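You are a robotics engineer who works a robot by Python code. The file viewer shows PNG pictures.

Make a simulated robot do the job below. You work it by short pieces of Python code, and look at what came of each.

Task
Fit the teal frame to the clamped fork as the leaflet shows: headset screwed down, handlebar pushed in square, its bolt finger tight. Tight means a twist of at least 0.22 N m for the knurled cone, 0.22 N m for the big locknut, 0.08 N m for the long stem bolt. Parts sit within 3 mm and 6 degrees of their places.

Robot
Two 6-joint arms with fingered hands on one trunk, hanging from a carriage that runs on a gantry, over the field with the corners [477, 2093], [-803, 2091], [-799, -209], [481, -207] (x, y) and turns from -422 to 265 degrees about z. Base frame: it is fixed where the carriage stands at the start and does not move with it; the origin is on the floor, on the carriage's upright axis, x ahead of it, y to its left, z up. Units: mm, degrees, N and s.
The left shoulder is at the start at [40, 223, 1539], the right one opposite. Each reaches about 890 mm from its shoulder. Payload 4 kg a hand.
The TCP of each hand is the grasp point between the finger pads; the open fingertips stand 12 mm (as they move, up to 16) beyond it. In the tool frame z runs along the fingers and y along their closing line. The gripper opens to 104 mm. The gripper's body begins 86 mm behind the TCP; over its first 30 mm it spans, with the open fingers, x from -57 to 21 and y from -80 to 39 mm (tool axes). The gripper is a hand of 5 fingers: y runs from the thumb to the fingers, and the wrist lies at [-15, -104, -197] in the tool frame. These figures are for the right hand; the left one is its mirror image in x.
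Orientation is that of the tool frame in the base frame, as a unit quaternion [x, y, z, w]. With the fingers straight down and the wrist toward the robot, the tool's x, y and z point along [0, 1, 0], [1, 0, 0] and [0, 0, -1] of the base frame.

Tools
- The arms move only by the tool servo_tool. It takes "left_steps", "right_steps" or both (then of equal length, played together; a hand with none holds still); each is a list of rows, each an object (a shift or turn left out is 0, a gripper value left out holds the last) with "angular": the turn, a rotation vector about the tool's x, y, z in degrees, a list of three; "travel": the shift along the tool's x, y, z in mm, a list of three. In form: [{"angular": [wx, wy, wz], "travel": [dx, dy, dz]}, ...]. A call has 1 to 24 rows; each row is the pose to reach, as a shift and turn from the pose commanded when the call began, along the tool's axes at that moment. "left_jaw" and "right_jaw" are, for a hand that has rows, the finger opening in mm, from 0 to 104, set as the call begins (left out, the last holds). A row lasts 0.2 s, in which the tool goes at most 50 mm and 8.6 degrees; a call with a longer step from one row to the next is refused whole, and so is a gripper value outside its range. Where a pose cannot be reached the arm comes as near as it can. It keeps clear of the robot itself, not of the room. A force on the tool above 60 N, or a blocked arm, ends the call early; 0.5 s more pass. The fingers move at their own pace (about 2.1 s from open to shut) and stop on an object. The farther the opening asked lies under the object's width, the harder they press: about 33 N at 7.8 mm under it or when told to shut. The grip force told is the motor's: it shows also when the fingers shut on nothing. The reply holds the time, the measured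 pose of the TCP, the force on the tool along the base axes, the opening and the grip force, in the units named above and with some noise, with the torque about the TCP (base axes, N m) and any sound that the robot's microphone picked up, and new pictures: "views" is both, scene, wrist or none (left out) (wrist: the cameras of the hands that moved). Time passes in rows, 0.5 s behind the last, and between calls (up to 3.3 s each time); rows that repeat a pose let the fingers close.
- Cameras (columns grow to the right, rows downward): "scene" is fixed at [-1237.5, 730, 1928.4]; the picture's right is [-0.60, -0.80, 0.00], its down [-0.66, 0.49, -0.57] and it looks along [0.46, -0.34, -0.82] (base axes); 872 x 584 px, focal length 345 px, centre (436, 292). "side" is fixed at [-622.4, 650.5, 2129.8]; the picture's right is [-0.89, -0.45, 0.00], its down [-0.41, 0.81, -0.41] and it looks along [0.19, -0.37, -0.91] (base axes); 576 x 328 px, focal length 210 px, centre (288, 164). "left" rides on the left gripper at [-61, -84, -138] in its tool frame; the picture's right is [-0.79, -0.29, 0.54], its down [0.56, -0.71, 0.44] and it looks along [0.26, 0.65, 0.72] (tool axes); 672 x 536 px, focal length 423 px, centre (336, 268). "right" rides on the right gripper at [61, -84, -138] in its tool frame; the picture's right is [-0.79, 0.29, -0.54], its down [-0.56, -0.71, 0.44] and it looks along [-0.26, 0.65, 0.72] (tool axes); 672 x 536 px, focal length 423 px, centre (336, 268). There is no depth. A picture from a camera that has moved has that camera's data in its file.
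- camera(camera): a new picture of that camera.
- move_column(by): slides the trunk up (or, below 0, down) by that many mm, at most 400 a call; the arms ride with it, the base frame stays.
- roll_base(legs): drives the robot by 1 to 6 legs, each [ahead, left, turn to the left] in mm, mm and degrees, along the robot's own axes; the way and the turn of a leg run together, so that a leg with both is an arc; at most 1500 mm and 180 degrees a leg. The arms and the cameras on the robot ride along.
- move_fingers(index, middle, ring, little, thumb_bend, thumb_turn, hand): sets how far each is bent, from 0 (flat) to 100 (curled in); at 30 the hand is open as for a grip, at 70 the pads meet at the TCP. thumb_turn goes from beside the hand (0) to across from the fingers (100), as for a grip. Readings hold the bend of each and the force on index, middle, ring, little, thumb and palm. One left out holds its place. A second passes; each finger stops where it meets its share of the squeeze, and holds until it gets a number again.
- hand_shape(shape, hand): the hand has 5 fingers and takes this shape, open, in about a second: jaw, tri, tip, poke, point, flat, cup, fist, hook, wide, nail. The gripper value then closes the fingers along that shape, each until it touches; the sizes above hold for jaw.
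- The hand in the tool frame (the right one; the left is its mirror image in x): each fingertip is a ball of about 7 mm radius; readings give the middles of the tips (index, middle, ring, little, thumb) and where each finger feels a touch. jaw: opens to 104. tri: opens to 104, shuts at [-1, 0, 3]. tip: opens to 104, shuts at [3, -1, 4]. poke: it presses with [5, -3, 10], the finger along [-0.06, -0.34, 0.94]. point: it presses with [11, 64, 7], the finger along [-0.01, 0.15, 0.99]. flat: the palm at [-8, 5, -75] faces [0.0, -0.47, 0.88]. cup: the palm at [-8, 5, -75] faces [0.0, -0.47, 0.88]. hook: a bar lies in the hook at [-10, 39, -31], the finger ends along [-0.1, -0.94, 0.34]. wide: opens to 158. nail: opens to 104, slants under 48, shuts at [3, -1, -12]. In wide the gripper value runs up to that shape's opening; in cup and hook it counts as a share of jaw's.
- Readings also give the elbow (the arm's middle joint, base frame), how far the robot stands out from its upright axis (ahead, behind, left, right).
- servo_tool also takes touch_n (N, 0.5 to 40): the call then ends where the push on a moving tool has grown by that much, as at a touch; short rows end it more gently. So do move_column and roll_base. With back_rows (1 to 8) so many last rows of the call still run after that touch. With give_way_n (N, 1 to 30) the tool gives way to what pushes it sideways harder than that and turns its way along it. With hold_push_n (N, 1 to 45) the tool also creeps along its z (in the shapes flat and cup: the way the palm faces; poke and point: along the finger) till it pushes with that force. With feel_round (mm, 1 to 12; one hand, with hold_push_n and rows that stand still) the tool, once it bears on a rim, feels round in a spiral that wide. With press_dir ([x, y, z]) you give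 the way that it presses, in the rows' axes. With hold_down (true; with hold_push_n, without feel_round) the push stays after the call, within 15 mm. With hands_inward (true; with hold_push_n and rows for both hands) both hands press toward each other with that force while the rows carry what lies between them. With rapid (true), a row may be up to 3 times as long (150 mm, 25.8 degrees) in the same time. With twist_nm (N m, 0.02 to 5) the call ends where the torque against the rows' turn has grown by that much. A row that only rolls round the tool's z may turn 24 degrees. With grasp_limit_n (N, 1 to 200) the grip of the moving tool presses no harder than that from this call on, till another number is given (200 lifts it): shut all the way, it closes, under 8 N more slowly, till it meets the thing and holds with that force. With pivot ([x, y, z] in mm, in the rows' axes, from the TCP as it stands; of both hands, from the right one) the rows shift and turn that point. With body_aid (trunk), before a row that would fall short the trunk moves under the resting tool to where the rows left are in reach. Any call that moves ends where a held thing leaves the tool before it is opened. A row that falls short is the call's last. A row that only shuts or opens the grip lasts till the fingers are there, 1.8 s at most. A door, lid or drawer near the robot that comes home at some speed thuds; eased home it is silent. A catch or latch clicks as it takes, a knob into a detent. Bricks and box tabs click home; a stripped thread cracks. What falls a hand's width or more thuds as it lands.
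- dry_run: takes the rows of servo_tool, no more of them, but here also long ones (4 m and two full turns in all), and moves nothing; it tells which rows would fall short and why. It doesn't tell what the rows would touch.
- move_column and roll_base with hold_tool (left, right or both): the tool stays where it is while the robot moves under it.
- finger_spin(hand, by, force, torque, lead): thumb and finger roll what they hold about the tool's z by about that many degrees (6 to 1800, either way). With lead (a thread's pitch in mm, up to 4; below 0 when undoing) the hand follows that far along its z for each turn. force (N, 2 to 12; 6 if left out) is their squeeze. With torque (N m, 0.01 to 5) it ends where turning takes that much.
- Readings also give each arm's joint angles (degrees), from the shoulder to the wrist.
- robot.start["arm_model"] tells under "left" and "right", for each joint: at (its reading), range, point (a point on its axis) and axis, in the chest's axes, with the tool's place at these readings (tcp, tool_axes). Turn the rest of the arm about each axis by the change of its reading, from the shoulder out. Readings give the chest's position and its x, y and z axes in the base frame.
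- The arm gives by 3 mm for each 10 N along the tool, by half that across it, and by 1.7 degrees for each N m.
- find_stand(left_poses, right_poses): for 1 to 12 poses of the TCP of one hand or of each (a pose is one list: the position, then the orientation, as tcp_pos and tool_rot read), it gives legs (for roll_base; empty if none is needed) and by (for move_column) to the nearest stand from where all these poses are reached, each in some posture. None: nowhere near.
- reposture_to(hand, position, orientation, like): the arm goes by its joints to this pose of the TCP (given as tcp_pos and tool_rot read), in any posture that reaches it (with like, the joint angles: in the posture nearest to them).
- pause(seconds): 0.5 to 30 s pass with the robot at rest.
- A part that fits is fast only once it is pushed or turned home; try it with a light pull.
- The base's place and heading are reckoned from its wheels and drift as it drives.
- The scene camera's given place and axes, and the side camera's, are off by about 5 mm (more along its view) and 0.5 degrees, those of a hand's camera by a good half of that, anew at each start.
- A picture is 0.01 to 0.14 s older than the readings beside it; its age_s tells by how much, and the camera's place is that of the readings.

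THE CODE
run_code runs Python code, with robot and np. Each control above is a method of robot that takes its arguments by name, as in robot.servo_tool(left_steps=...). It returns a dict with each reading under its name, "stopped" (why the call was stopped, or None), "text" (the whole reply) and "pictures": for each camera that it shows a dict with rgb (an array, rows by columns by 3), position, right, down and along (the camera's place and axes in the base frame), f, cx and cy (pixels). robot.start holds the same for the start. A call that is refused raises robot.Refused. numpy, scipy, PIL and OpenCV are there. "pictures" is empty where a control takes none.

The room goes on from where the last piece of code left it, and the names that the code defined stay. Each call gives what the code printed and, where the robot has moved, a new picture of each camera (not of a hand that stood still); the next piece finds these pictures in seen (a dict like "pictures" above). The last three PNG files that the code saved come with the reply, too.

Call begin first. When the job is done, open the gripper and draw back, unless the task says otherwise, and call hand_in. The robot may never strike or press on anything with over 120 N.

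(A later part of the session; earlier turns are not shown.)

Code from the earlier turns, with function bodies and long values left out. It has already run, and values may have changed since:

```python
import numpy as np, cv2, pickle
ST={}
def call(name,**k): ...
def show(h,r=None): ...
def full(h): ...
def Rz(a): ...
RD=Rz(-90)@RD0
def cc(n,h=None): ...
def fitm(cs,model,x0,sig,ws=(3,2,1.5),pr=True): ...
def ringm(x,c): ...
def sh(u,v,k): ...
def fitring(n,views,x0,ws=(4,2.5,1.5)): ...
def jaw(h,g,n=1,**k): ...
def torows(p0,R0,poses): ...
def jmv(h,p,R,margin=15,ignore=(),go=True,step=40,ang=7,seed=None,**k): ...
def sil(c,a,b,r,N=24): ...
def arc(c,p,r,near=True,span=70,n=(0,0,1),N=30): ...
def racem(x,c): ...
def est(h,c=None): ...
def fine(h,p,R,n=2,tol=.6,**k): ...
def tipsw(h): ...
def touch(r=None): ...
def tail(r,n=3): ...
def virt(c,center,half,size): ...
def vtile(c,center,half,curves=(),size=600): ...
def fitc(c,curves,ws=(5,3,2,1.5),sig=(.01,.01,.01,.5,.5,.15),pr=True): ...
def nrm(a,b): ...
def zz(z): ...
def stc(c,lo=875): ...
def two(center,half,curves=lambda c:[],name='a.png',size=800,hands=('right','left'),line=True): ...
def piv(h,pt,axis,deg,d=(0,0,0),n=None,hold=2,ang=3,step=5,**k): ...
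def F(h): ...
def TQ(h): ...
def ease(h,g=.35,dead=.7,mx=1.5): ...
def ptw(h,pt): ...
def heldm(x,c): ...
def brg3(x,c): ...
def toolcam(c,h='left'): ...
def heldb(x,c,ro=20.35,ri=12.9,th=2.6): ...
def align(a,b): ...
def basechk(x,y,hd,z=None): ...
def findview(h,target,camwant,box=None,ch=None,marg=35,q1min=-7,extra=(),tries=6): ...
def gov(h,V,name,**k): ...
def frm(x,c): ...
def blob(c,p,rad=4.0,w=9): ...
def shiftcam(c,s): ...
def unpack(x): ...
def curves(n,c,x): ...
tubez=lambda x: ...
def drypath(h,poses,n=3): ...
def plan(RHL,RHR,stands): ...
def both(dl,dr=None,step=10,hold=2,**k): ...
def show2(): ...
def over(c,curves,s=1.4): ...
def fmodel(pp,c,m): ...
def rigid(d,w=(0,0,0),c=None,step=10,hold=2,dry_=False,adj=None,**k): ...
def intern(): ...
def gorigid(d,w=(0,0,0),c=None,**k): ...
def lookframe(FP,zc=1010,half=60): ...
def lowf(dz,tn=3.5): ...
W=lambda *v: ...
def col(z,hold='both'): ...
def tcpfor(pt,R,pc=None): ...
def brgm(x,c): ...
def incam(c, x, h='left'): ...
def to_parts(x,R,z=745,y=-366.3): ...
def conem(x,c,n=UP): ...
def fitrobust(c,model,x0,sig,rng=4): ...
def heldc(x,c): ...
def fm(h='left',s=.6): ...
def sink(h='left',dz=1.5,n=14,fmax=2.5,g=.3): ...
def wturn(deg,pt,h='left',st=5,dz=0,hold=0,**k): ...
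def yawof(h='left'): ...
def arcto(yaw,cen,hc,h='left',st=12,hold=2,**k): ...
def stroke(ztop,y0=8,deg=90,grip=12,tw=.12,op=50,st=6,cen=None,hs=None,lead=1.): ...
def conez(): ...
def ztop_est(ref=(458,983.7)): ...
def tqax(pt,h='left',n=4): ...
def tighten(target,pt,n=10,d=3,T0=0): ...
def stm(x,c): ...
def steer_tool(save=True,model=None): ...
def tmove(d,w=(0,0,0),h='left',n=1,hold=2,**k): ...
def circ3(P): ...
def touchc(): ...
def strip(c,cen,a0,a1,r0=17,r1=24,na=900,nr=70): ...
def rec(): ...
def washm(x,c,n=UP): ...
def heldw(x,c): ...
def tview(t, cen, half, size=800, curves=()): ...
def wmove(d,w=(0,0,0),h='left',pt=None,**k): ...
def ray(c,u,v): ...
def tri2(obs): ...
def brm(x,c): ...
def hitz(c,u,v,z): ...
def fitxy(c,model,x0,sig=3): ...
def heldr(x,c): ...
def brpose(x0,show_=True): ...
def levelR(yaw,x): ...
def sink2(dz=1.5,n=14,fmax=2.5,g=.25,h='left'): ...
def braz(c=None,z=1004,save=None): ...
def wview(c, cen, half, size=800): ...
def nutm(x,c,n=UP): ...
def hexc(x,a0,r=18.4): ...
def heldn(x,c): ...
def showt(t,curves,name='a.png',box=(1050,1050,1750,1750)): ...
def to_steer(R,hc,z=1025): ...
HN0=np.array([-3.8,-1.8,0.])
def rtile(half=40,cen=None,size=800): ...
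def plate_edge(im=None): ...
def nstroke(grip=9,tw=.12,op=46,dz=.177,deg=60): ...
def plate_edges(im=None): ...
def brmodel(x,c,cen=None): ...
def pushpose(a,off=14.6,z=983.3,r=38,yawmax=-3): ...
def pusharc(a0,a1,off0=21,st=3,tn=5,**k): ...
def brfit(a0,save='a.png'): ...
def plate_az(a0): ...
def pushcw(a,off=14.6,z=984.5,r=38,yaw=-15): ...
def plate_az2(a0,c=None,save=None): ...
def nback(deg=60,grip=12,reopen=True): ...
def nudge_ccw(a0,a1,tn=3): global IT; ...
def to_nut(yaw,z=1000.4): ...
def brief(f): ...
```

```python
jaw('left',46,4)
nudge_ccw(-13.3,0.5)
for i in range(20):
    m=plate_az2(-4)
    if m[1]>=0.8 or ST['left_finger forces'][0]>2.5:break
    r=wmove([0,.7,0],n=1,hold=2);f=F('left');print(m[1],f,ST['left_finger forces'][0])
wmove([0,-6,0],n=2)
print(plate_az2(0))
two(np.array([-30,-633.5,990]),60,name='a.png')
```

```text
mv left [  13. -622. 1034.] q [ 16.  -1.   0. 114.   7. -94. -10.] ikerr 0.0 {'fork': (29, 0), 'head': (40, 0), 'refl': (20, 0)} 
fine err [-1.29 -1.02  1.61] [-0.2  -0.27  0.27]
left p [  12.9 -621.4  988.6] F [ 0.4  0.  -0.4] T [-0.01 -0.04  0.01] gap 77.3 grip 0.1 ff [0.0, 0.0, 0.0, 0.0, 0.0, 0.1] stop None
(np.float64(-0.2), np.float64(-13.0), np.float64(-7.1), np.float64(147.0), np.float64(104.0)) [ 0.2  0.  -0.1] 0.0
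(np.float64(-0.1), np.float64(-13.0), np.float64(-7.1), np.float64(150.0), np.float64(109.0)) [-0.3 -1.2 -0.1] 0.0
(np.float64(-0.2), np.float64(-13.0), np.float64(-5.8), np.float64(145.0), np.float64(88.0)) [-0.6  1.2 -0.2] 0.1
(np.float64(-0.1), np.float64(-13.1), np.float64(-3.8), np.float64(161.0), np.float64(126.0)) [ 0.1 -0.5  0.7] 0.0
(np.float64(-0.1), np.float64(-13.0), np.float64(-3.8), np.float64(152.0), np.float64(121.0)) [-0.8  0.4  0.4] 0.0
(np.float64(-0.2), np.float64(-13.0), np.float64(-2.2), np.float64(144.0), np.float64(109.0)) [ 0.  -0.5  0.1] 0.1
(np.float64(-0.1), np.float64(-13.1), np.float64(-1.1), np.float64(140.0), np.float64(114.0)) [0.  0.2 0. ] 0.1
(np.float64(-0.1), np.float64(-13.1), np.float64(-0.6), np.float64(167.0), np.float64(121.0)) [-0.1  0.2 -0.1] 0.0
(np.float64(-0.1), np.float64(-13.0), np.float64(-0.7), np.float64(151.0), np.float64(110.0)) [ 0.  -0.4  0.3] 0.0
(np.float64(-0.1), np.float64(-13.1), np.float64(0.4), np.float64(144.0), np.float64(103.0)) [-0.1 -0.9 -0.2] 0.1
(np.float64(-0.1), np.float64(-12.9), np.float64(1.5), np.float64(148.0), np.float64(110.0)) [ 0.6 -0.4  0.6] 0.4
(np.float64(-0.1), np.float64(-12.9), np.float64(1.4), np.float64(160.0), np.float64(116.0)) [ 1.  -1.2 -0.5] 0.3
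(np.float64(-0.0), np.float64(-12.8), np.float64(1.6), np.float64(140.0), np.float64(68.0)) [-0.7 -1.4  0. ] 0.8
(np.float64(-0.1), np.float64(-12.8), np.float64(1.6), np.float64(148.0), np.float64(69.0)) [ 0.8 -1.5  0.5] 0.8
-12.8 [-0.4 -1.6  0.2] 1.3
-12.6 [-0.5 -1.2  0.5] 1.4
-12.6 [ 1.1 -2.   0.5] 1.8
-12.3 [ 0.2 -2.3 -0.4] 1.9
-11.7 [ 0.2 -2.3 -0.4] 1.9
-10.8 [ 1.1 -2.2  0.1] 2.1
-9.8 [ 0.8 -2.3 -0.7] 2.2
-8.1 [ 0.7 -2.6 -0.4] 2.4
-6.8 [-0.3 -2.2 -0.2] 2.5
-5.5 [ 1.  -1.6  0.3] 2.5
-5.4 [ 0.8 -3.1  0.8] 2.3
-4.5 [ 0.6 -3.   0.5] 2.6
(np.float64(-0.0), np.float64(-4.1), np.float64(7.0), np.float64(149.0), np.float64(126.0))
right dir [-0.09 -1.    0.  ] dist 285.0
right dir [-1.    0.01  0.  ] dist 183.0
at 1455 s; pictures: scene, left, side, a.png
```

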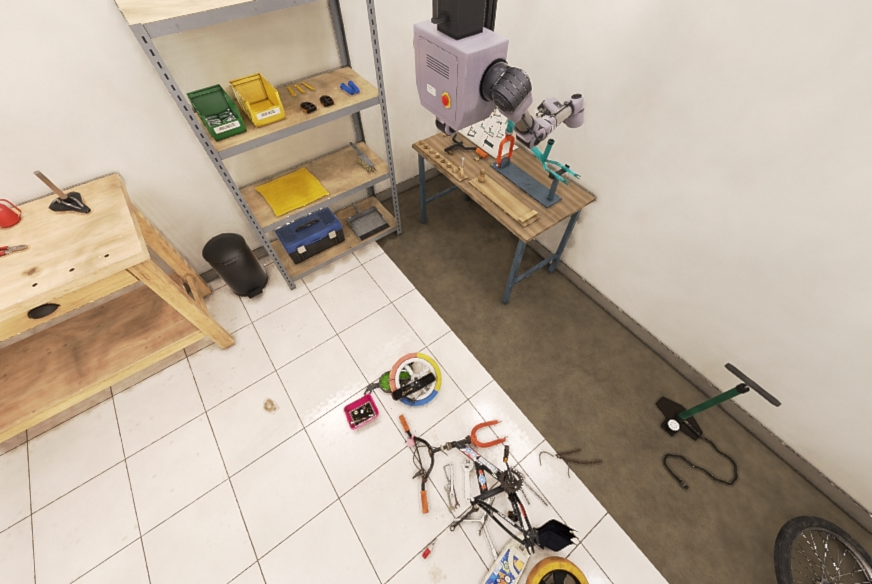

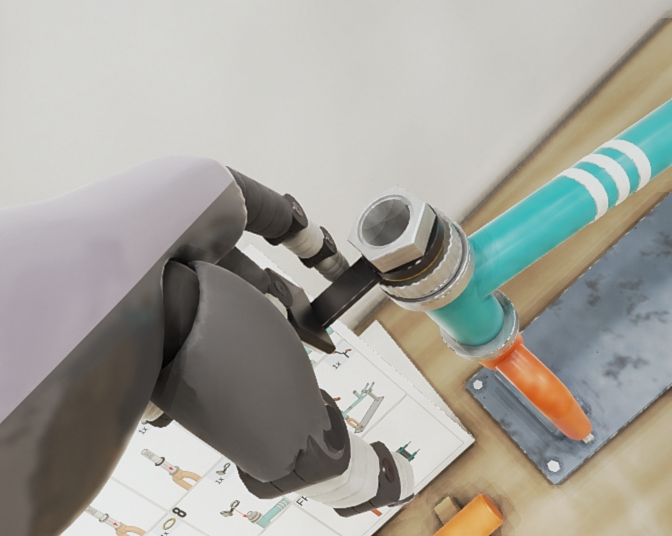

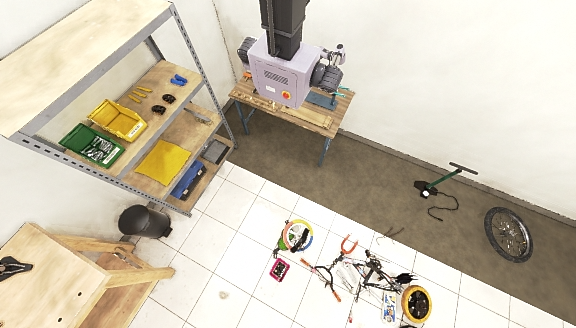

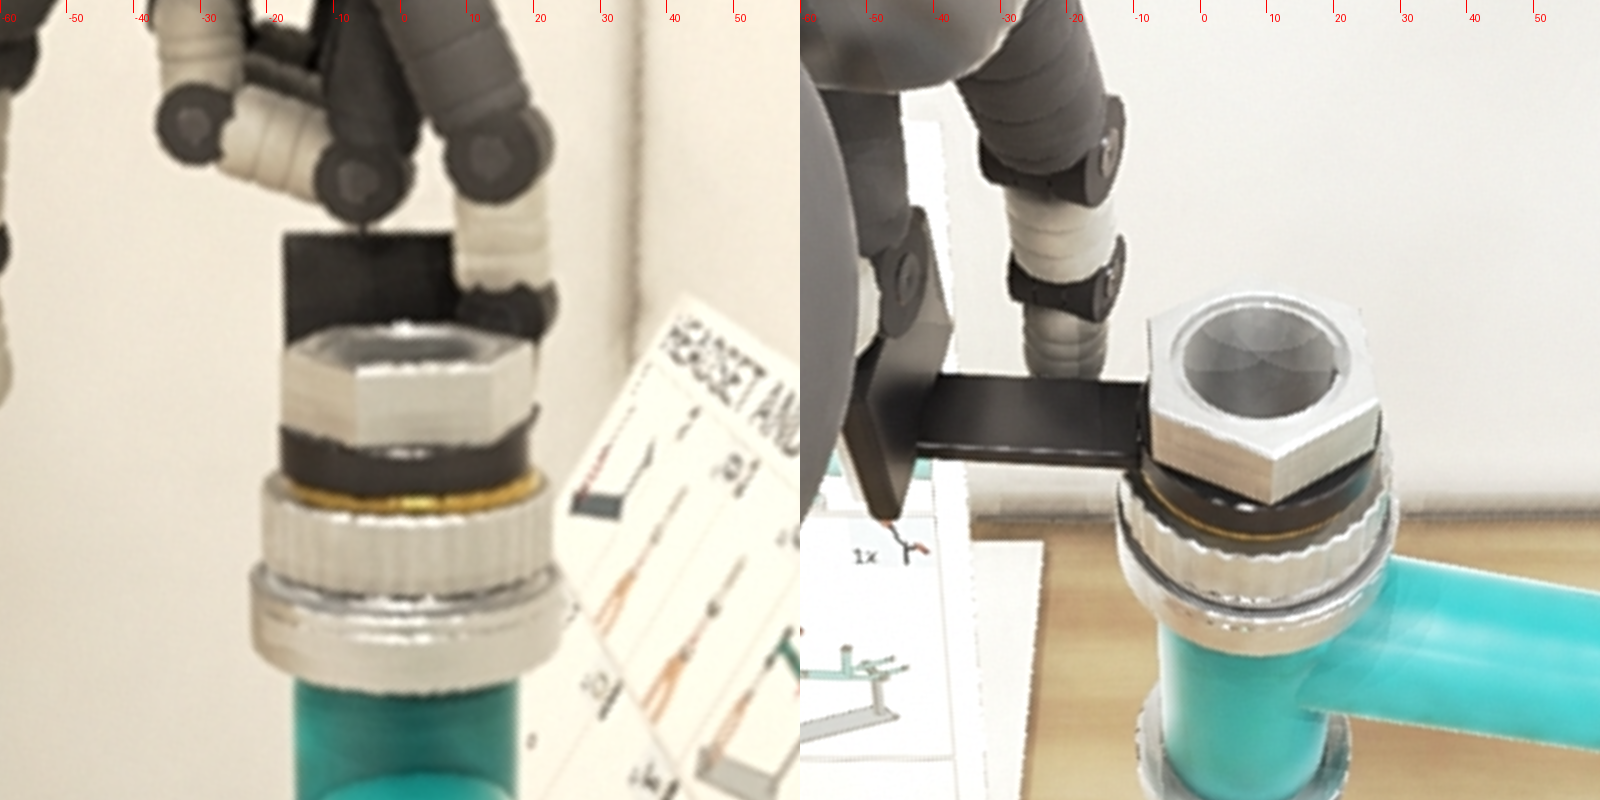

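```python
wmove([0,4,0],n=2)
for i in range(20):
    m=plate_az2(0)
    print(m[1],F('left'),ST['left_finger forces'][0])
    if m[1]>=2.0 or ST['left_finger forces'][0]>3.5:break
    r=wmove([-.1,.7,0],n=1,hold=2)
wmove([0,-10,0],n=3)
print(plate_az2(0))
to_nut(-17,1001.3)
print(plate_az2(0),ptw('left',HN0))
two(np.array([-30,-633.5,990]),60,name='a.png')
```

```text
-3.9 [ 0.1 -1.   0.1] 1.3
-3.8 [ 0.8 -2.9 -0.1] 2.1
-3.3 [ 0.5 -2.6  0.4] 2.3
-2.7 [ 1.  -2.8 -0.2] 2.6
-1.6 [ 1.  -2.1  0.6] 2.6
-0.6 [ 0.5 -1.9  0.9] 2.7
2.0 [ 0.6 -2.9 -0.2] 2.7
(np.float64(0.0), np.float64(1.7), np.float64(5.9), np.float64(146.0), np.float64(102.0))
mv left [ -36. -636. 1035.] q [ 19.  -8.   0. 110.   4. -94. -18.] ikerr 0.0 {'fork': (26, 0), 'head': (43, 0), 'refl': (23, 0)} 
mv left [ -35. -636. 1012.] q [ 17.  -9.   0. 108.   1. -89. -17.] ikerr 0.0 {'fork': (14, 4), 'head': (25, 0), 'refl': (23, 4)} 
fine err [ 0.24 -0.5  -0.43] [ 0.15  0.   -0.02]
(np.float64(-0.2), np.float64(0.7), np.float64(2.4), np.float64(124.0), np.float64(155.0)) [ -38.31 -633.87 1000.3 ]
right dir [-0.09 -1.    0.  ] dist 285.0
right dir [-0.92 -0.38  0.  ] dist 181.0
at 1470 s; pictures: scene, left, side, a.png
```

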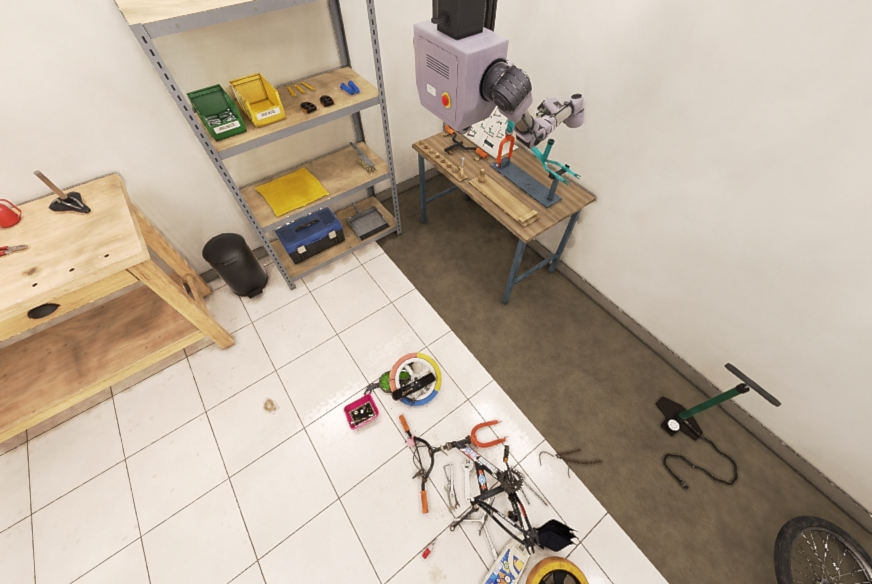

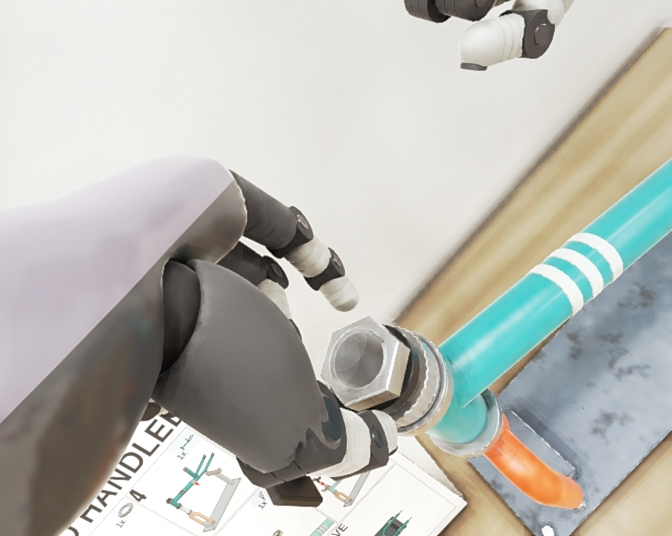

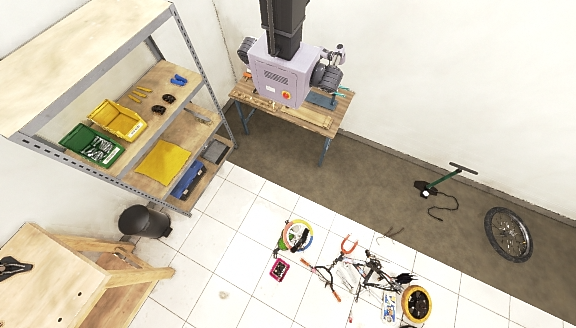

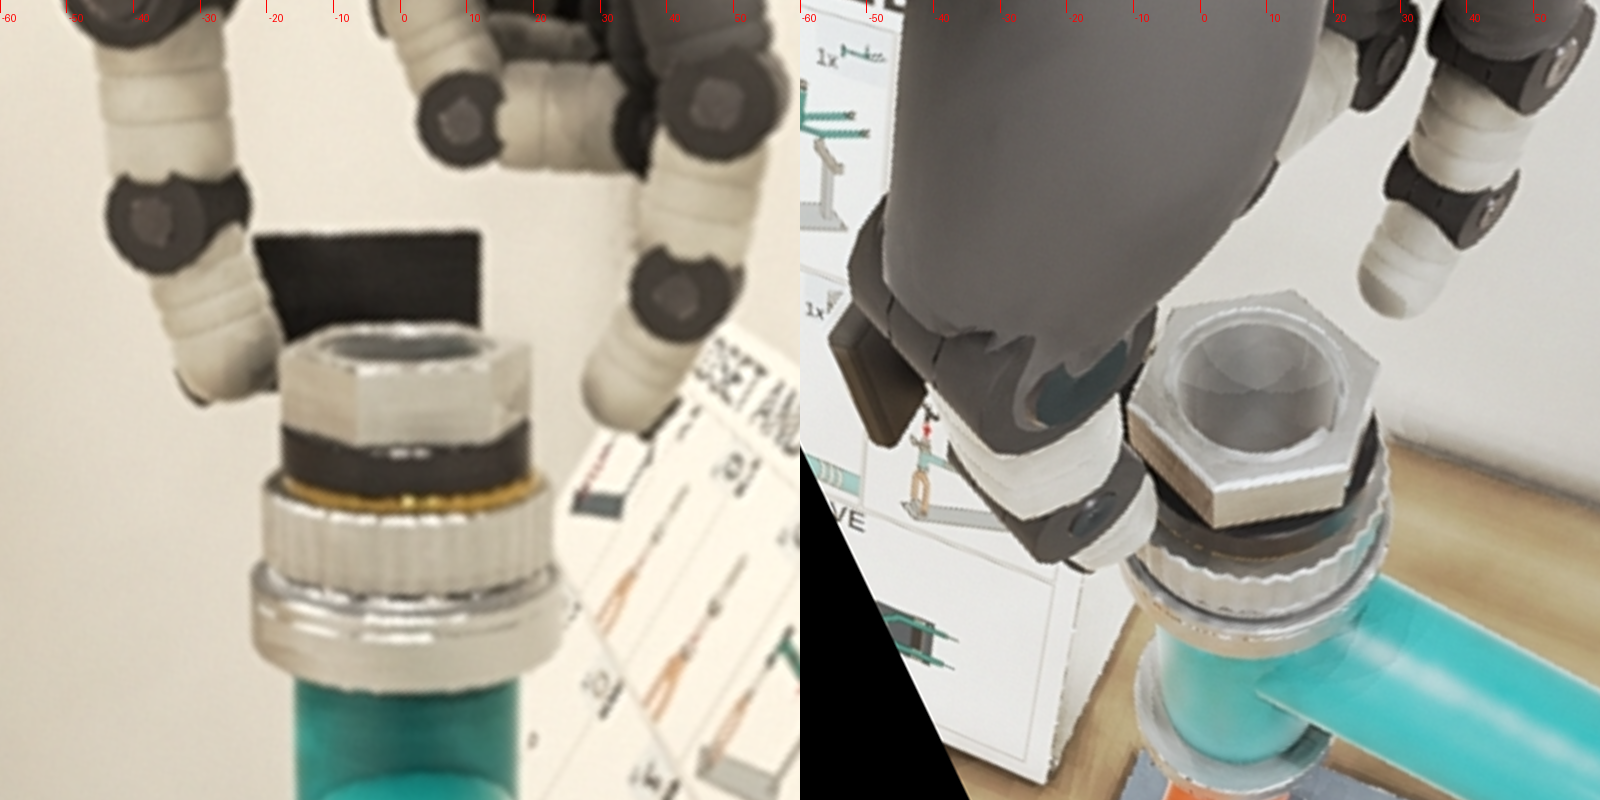

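```python
wmove([0,0,0.6],hold=1)
jaw('left',10,4,grasp_limit_n=8);print(fm(),ST['left_finger_gap'],ST['left_touch'])
for k in range(10):
    r=wturn(5,HN0,st=2.5,dz=0.0,hold=2);m=plate_az2(-2);print('    ',[float(v) for v in m],ST['left_finger_gap'])
    if m[4]>130 and m[2]<-1.5: break
print(tqax(HN0))
two(np.array([-30,-633.5,990]),60,name='a.png')
```

```text
[0.23 1.7  0.13] 26.6 [[-6.2, 13.0, 2.9], None, None, None, [-0.8, -18.0, 2.9]]
yaw -21.8 c [ -38.7 -634.3  999.9] F [-0.5  3.2  0.6] T [0.05 0.01 0.06] [5.9, 0.0, 0.1, 0.1, 8.4, 0.0] None None
     [0.8, -7.4, 2.0, 100.0, 153.0] 26.7
yaw -26.6 c [ -38.9 -634.2 1000. ] F [2.  3.  0.1] T [ 0.01 -0.01  0.04] [5.9, 0.0, 0.0, 0.0, 8.2, 0.1] None None
     [0.7, -8.6, 2.0, 95.0, 155.0] 26.7
yaw -31.3 c [ -40.1 -633.3 1000.4] F [ 0.4  0.8 -0.1] T [-0.01 -0.01  0.08] [6.0, 0.1, 0.0, 0.1, 7.8, 0.1] None None
     [0.8, -10.3, 1.9, 116.0, 167.0] 26.3
yaw -36.7 c [ -40.3 -633.2 1000.8] F [1.2 2.6 0. ] T [0.   0.02 0.04] [5.5, 0.0, 0.0, 0.0, 8.0, 0.1] None None
     [0.8, -12.0, 1.7, 114.0, 157.0] 26.2
yaw -41.6 c [ -38.3 -631.8 1000.5] F [1.6 1.2 0. ] T [ 0.01 -0.02  0.04] [5.7, 0.0, 0.1, 0.1, 7.9, 0.0] None None
     [0.8, -13.8, 1.6, 103.0, 144.0] 26.2
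yaw -46.8 c [ -38.5 -631.5 1000.2] F [-0.7  1.8 -0.2] T [-0.03  0.03  0.1 ] [6.3, 0.0, 0.0, 0.0, 7.5, 0.0] None None
     [0.8, 7.4, 1.6, 63.0, 128.0] 26.9
yaw -51.8 c [ -38.  -631.7 1000.4] F [-0.6  2.6  0.1] T [-0.02  0.02  0.08] [6.6, 0.0, 0.0, 0.0, 7.1, 0.0] None None
     [0.7, 1.9, 1.3, 63.0, 102.0] 26.9
yaw -56.7 c [ -38.5 -633.5 1002.1] F [ 0.8  1.7 -1.3] T [-0.01 -0.03  0.07] [6.2, 0.1, 0.0, 0.1, 7.8, 0.0] None None
     [0.9, 1.0, 4.3, 163.0, 117.0] 26.9
yaw -61.3 c [ -38.5 -633.6 1001.9] F [1.3 2.5 0.7] T [-0.04  0.01  0.07] [5.9, 0.0, 0.0, 0.1, 7.8, 0.0] None None
     [0.8, 0.8, 7.7, 163.0, 124.0] 26.9
yaw -66.5 c [ -37.4 -633.9  999.9] F [0.9 2.1 1.1] T [ 0.04 -0.02  0.11] [6.7, 0.1, 0.0, 0.0, 8.0, 0.1] None None
     [0.8, 0.7, 9.9, 173.0, 78.0] 26.2
(array([ 0.02, -0.03,  0.11]), array([0.84, 1.26, 0.53]))
right dir [-0.09 -1.    0.  ] dist 287.0
right dir [-0.89  0.46  0.  ] dist 178.0
at 1484 s; pictures: scene, left, side, a.png
```

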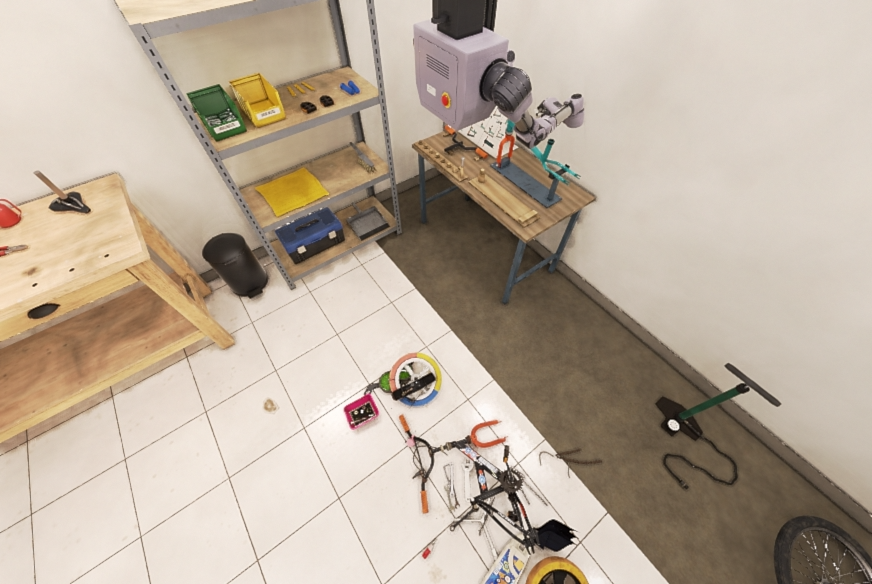

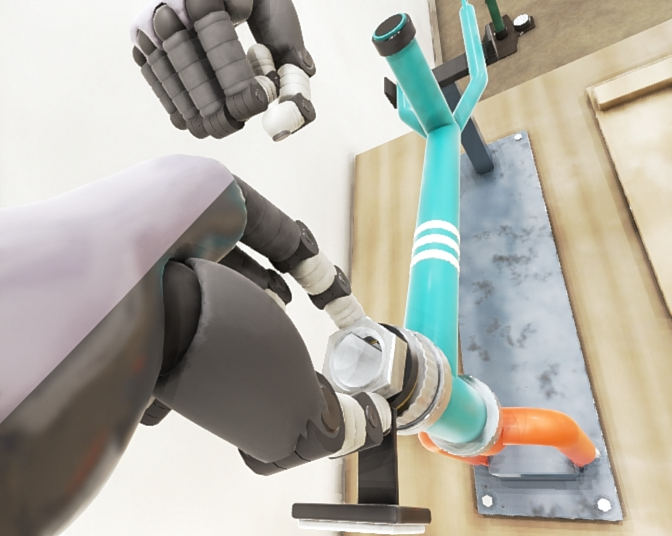

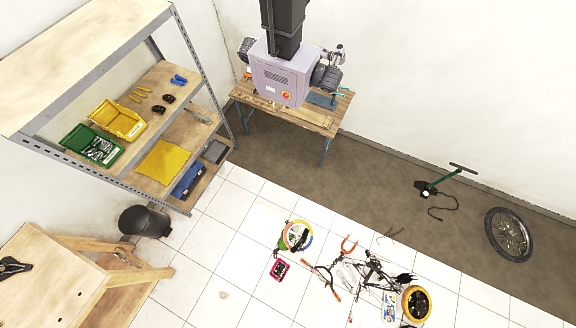

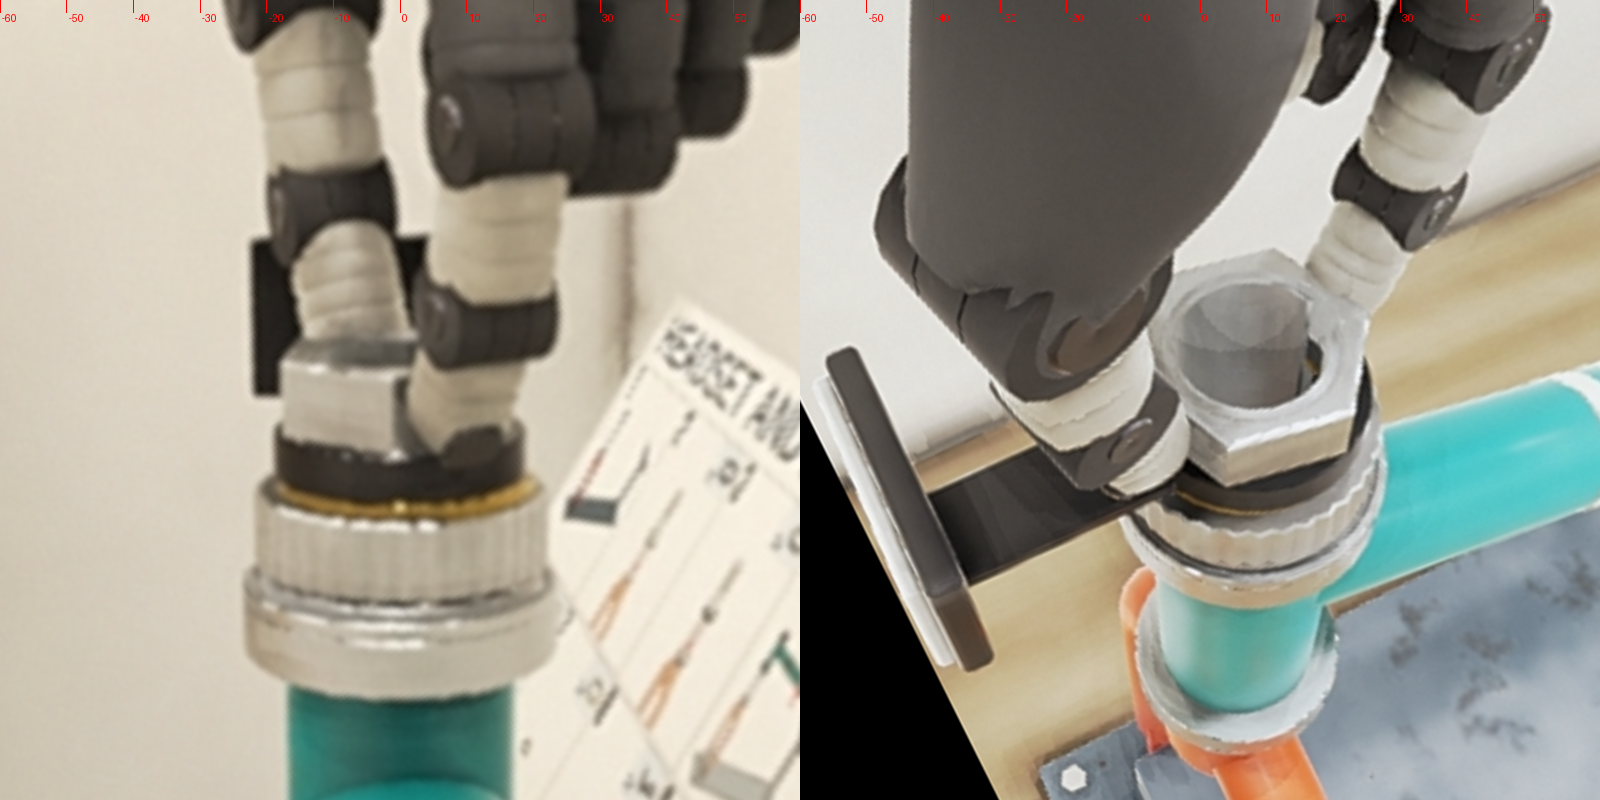

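```python
for k in range(6):
    r=wturn(5,HN0,st=2.5,dz=0.0,hold=1);T,f=tqax(HN0,n=2);m=plate_az2(-2);print('    ',[float(v) for v in m],ST['left_finger_gap'],'T',T,f,ST['left_touch'][0],ST['left_touch'][4])
    if m[3]>130 and m[1]<-2.5: break
two(np.array([-30,-633.5,990]),60,name='a.png')
```

```text
yaw -71.6 c [ -39.7 -633.6 1000.5] F [1.5 1.5 0.9] T [0.   0.01 0.12] [6.6, 0.1, 0.0, 0.0, 8.0, 0.1] None None
     [0.9, 0.7, -7.7, 136.0, 46.0] 26.2 T [0.01 0.   0.11] [1.16 1.75 0.2 ] [-7.3, 13.0, 3.5] [0.0, -19.2, 2.7]
yaw -76.5 c [ -39.9 -633.4 1000.6] F [2.2 2.3 0.3] T [ 0.01 -0.02  0.15] [6.3, 0.1, 0.0, 0.1, 8.4, 0.1] None None
     [0.9, 0.6, -4.4, 148.0, 48.0] 26.0 T [-0.02 -0.02  0.13] [1.6  2.1  0.33] [-6.4, 12.9, 4.5] [0.2, -19.2, 3.1]
yaw -81.6 c [ -39.9 -633.7 1000.7] F [0.9 2.3 0.7] T [ 0.   -0.02  0.15] [6.9, 0.1, 0.1, 0.0, 8.2, 0.1] None None
     [0.8, 0.5, -0.7, 164.0, 48.0] 26.0 T [0.01 0.   0.13] [1.02 1.56 0.23] [-6.9, 13.5, 4.5] [0.2, -18.7, 2.7]
yaw -86.5 c [ -39.6 -633.8 1000.8] F [0.7 0.8 0. ] T [0.03 0.   0.14] [7.6, 0.0, 0.0, 0.0, 7.9, 0.1] None None
     [0.8, 0.4, 0.8, 153.0, 151.0] 26.0 T [-0.02  0.02  0.16] [0.3  0.61 0.11] [-6.8, 13.6, 4.0] [-0.1, -19.3, 2.5]
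yaw -91.5 c [ -39.2 -634.1 1001.9] F [0.  1.4 0.4] T [-0.01 -0.01  0.19] [7.9, 0.1, 0.0, 0.0, 7.8, 0.1] None None
     [0.7, 0.2, 0.8, 150.0, 157.0] 25.8 T [-0.01  0.    0.17] [-0.16  0.03  0.31] [-6.3, 13.9, 3.4] [0.1, -18.8, 2.3]
yaw -96.5 c [ -38.3 -633.6 1001.1] F [0.1 1.4 1. ] T [-0.02 -0.06  0.02] [4.4, 0.0, 0.0, 0.0, 4.4, 0.0] None None
     [-0.2, -6.1, -5.3, 144.0, 156.0] 26.4 T [-0.02 -0.03  0.04] [0.83 1.67 5.3 ] [-6.2, 14.0, 2.5] [0.2, -18.1, 2.9]
right dir [-0.09 -1.    0.  ] dist 285.0
right dir [-0.5   0.86  0.  ] dist 175.0
at 1495 s; pictures: scene, left, side, a.png
```

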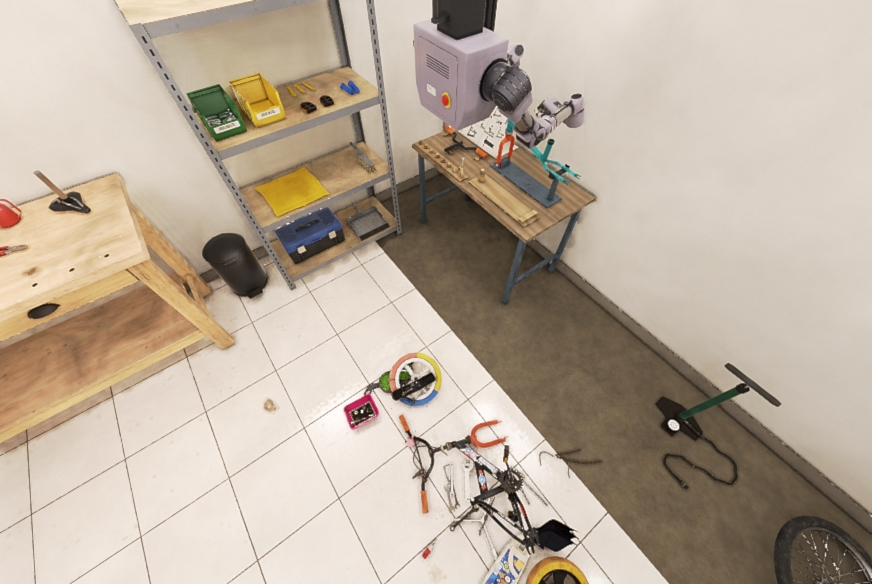

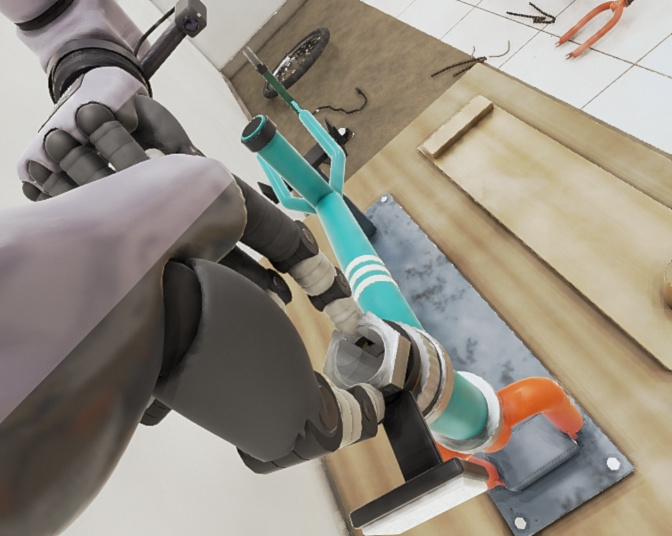

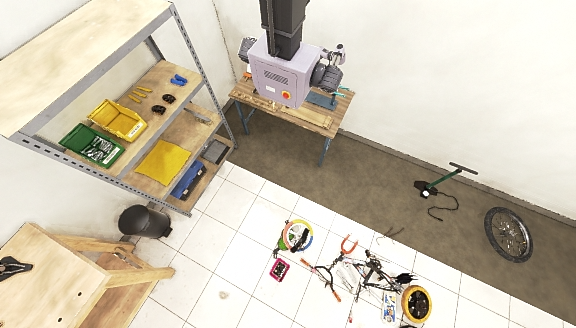

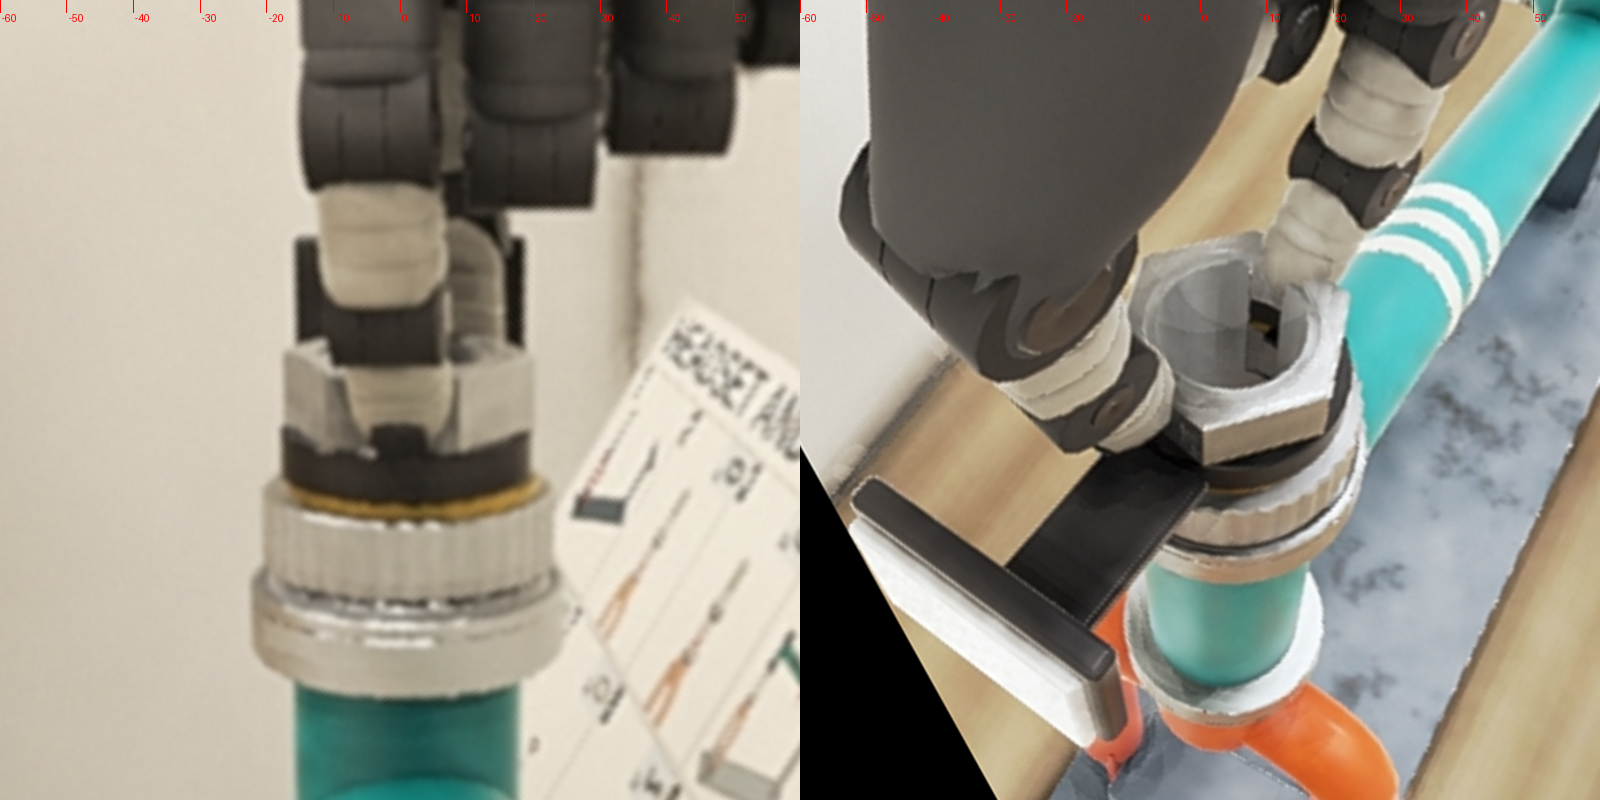

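```python
for i in range(3):
    call('pause',seconds=.5);full('left');print(ST['left_touch'])
jaw('left',46,5)
show('left')
print(plate_az2(-4))
two(np.array([-30,-633.5,990]),60,name='a.png')
```

```text
left p [ -40.4 -637.  1001.1] F [0.8 1.3 2.7] T [-0.07 -0.13  0.03] gap 26.2 grip 7.6 ff [4.5, 0.1, 0.0, 0.1, 5.5, 0.1] stop None
  axes x [-0.11 -0.99  0.01] y [-0.99  0.11  0.  ] z [-0.   -0.01 -1.  ] q [34.3, 3.0, 0.0, 83.2, 44.4, -115.2, -77.7] elbow [10.2, -358.1, 1118.7]
  tips [[-6.6, 15.9, 3.7], [10.2, -3.1, -57.8], [27.3, -3.5, -65.7], [43.6, -7.3, -70.4], [-0.1, -20.3, 2.9]] bend [64.0, 100.0, 100.0, 100.0, 59.0, 100.0]
[[-7.4, 13.7, 3.1], None, None, None, [0.3, -18.0, 2.2]]
left p [ -40.5 -636.9 1001. ] F [ 0.5  4.5 16.3] T [0.24 0.21 0.05] gap 26.1 grip 8.1 ff [4.1, 0.0, 0.1, 0.0, 4.5, 0.0] stop None
  axes x [-0.11 -0.99  0.01] y [-0.99  0.11  0.  ] z [-0.   -0.01 -1.  ] q [34.3, 3.0, 0.0, 83.2, 44.4, -115.3, -77.6] elbow [8.6, -353.0, 1116.6]
  tips [[-6.6, 15.9, 3.7], [10.2, -3.1, -57.8], [27.3, -3.5, -65.7], [43.6, -7.3, -70.4], [-0.1, -20.3, 2.9]] bend [64.0, 100.0, 100.0, 100.0, 59.0, 100.0]
[[-6.9, 14.5, 2.8], None, None, None, [0.0, -18.1, 1.9]]
left p [ -40.5 -636.8 1001. ] F [0.8 1.1 1.9] T [-0.11 -0.14 -0.01] gap 25.8 grip 7.6 ff [4.0, 0.0, 0.0, 0.0, 4.6, 0.0] stop None
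  axes x [-0.11 -0.99  0.  ] y [-0.99  0.11  0.01] z [-0.01 -0.   -1.  ] q [34.3, 3.0, 0.0, 83.2, 44.4, -115.3, -77.6] elbow [8.6, -353.0, 1116.6]
  tips [[-7.3, 15.3, 3.3], [10.2, -3.1, -57.8], [27.3, -3.5, -65.7], [43.6, -7.3, -70.4], [-0.1, -20.3, 2.9]] bend [65.0, 100.0, 100.0, 100.0, 59.0, 100.0]
[[-7.4, 14.3, 2.1], None, None, None, [-0.1, -18.0, 2.0]]
left p [ -41.9 -638.8  999.1] F [-0.7 -0.1  0.1] T [ 0.01 -0.02  0.  ] gap 46.1 grip 0.0 ff [0.1, 0.0, 0.0, 0.0, 0.1, 0.0] stop None
(np.float64(-0.3), np.float64(-5.7), np.float64(-5.0), np.float64(156.0), np.float64(169.0))
right dir [-0.09 -1.    0.  ] dist 286.0
right dir [-0.5   0.86  0.  ] dist 173.0
at 1499 s; pictures: scene, left, side, a.png
```

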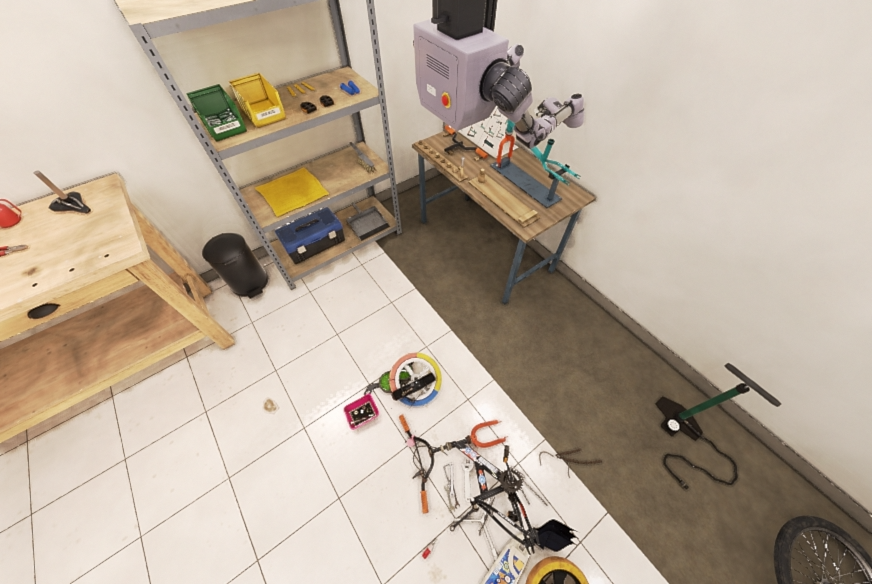

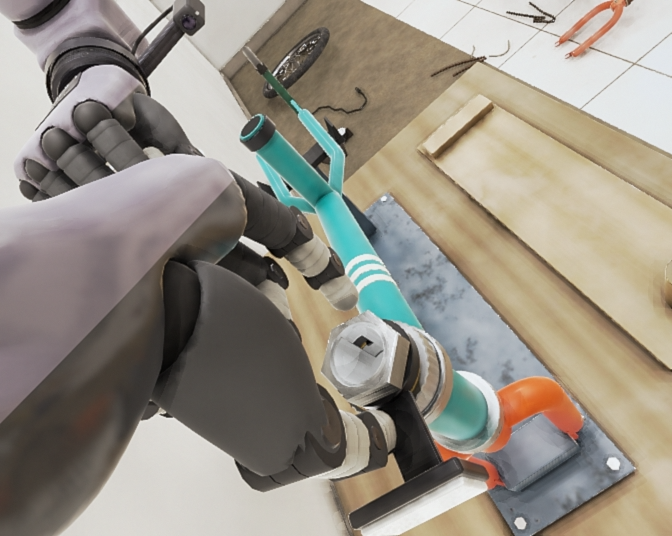

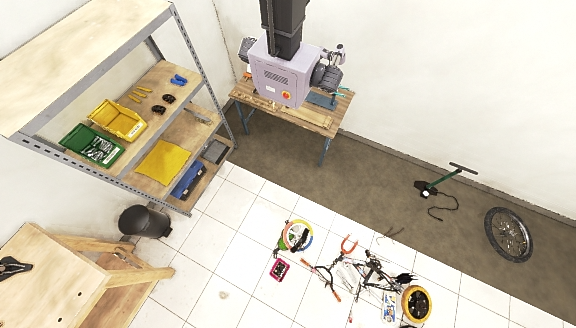

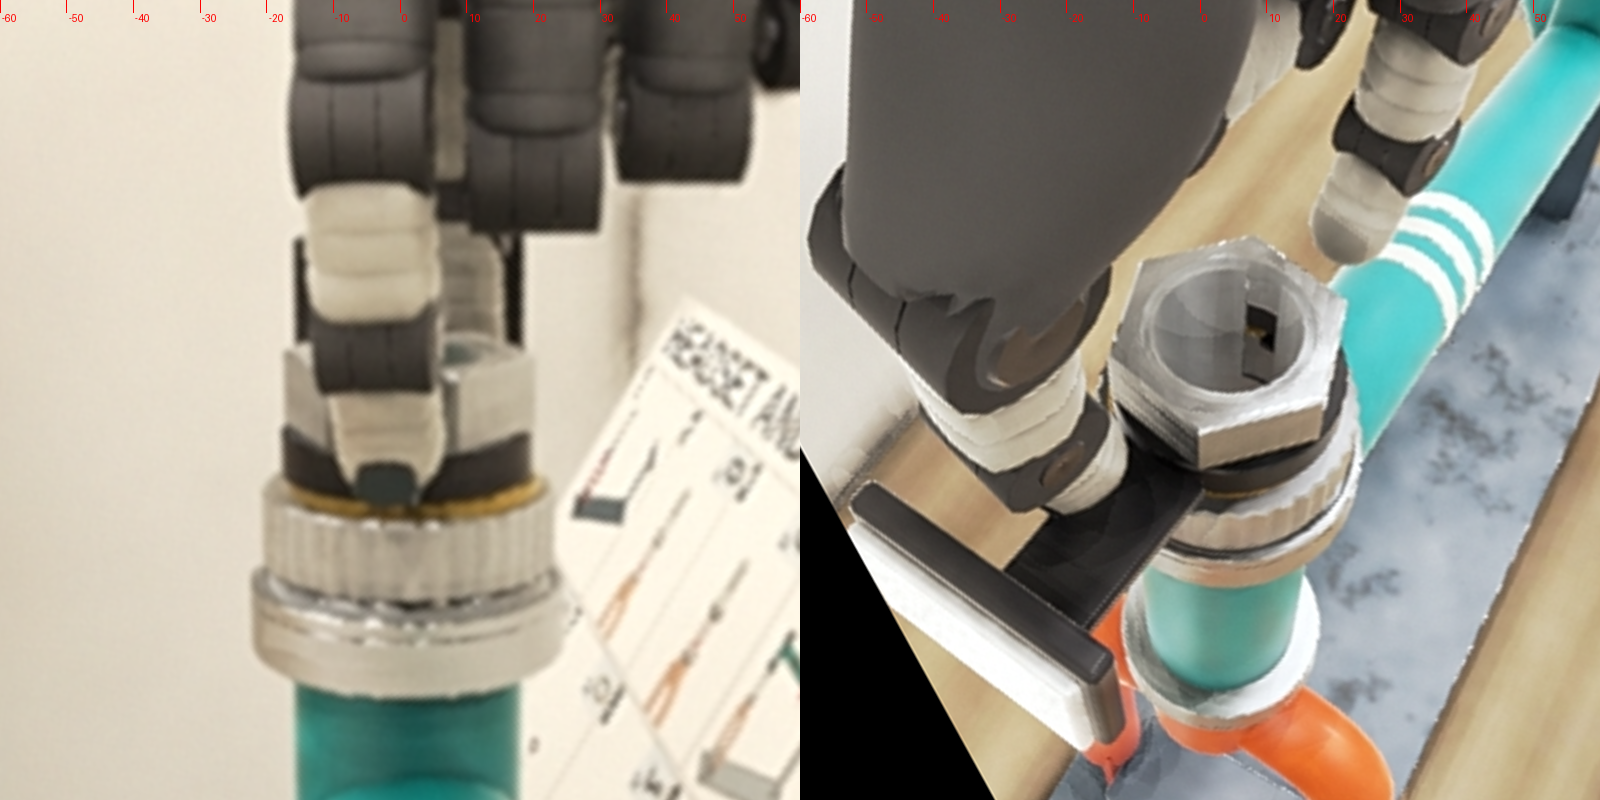

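```python
wmove([0,0,4],n=2)
arcto(-88,zz(1002.5),HN0,st=4,hold=2)
Ry_=Rz(-88)@RD;fine('left',zz(1001.5)-Ry_@HN0,Ry_)
print(ptw('left',HN0),ST['left_joint angles'])
jaw('left',10,4,grasp_limit_n=8.5);print(fm(),ST['left_finger_gap'],ST['left_touch'])
def step(deg,a0=0):
    r=wturn(deg,HN0,st=2.5,dz=0.0,hold=1);T,f=tqax(HN0,n=1);m=plate_az2(a0)
    az=[float(m[1]) if m[3]>135 else None,float(m[2]) if m[4]>135 else None]
    print('      az',az,'gap',ST['left_finger_gap'],'T',T,'f',f,'tips',np.round(np.linalg.norm(np.array(ST['left_fingertips'][0])-ST['left_fingertips'][4]),1))
    if f[2]>0.6: wmove([0,0,min(.6,.3*f[2])],hold=1)
    return T,f,az
for k in range(10):
    T,f,az=step(-7.5,-4)
    if f[2]>3: break
two(np.array([-30,-633.5,990]),60,name='a.png')
```

```text
fine err [ 0.11  0.04 -0.04] [-0.04 -0.23  0.12]
[ -39.14 -633.04 1001.69] [31.7, 3.5, 0.0, 87.8, 43.7, -112.0, -69.8]
[ 0.05 -0.1  -0.15] 30.1 [[-6.1, 14.6, 4.3], None, None, None, [-1.4, -18.0, 2.2]]
yaw -80.9 c [ -39.4 -632.9 1001.7] F [0.2 0.3 0.5] T [ 0.04  0.   -0.05] [7.4, 0.0, 0.0, 0.0, 7.6, 0.0] None None
      az [-5.6, -4.9] gap 27.7 T [ 0.01  0.03 -0.12] f [0.61 0.6  0.57] tips 44.5
yaw -73.3 c [ -39.3 -632.2 1000.8] F [ 0.2  0.8 -0.3] T [-0.01  0.01 -0.18] [9.1, 0.0, 0.1, 0.0, 8.8, 0.0] None None
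      az [-5.3, None] gap 28.5 T [-0.    0.02 -0.19] f [0.14 0.65 0.09] tips 44.5
yaw -65.9 c [ -38.4 -634.1 1002.1] F [ 0.3  0.3 -0.5] T [-0.02 -0.01 -0.19] [9.1, 0.0, 0.0, 0.0, 8.9, 0.0] None None
      az [-5.0, None] gap 27.6 T [ 0.01 -0.03 -0.14] f [ 0.01 -0.13  0.26] tips 44.0
yaw -58.3 c [ -38.5 -634.1 1002.1] F [ 0.6  0.  -0.2] T [ 0.01  0.01 -0.13] [8.2, 0.0, 0.0, 0.2, 8.9, 0.0] None None
      az [None, None] gap 27.6 T [ 0.01 -0.01 -0.13] f [ 0.82  0.08 -0.08] tips 43.0
yaw -50.9 c [ -38.5 -633.7 1000.5] F [ 1.1 -0.4 -0.1] T [ 0.01  0.01 -0.11] [8.2, 0.0, 0.1, 0.0, 8.5, 0.0] None None
      az [None, None] gap 27.6 T [ 0.03  0.01 -0.12] f [ 0.51  0.08 -0.01] tips 43.0
yaw -43.3 c [ -38.5 -633.6 1000.4] F [-0.1  0.2  0.3] T [ 0.    0.01 -0.12] [7.8, 0.0, 0.0, 0.1, 8.4, 0.1] None None
      az [None, None] gap 28.3 T [-0.02 -0.02 -0.09] f [ 0.63  0.92 -0.18] tips 44.5
yaw -35.7 c [ -37.7 -633.6 1001.8] F [0.5 0.6 0. ] T [ 0.04  0.   -0.07] [7.8, 0.0, 0.0, 0.0, 8.3, 0.1] None None
      az [None, None] gap 28.3 T [-0.02  0.02 -0.11] f [0.68 0.81 0.08] tips 44.5
yaw -28.2 c [ -37.8 -633.7 1001.9] F [ 0.5 -0.6  0.3] T [ 0.01  0.03 -0.04] [7.7, 0.1, 0.0, 0.0, 8.2, 0.1] None None
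      az [None, -3.9] gap 28.3 T [ 0.01 -0.01 -0.06] f [0.33 0.35 0.24] tips 44.9
yaw -20.6 c [ -37.4 -633.2 1002.5] F [ 1.7 -1.6  0.2] T [-0.04 -0.01 -0.06] [7.6, 0.0, 0.0, 0.0, 8.3, 0.0] None None
      az [None, -3.7] gap 28.3 T [ 0.    0.03 -0.03] f [ 2.06 -0.42 -0.13] tips 44.9
yaw -13.1 c [ -37.5 -633.6 1002.3] F [2.7 0.7 0.3] T [-0.01 -0.04 -0.04] [6.7, 0.0, 0.0, 0.0, 8.8, 0.0] None None
      az [None, -3.7] gap 28.4 T [-0.01 -0.01 -0.05] f [2.24 1.02 0.25] tips 44.2
right dir [-0.09 -1.    0.  ] dist 285.0
right dir [-0.91 -0.42  0.  ] dist 181.0
at 1518 s; pictures: scene, left, side, a.png
```

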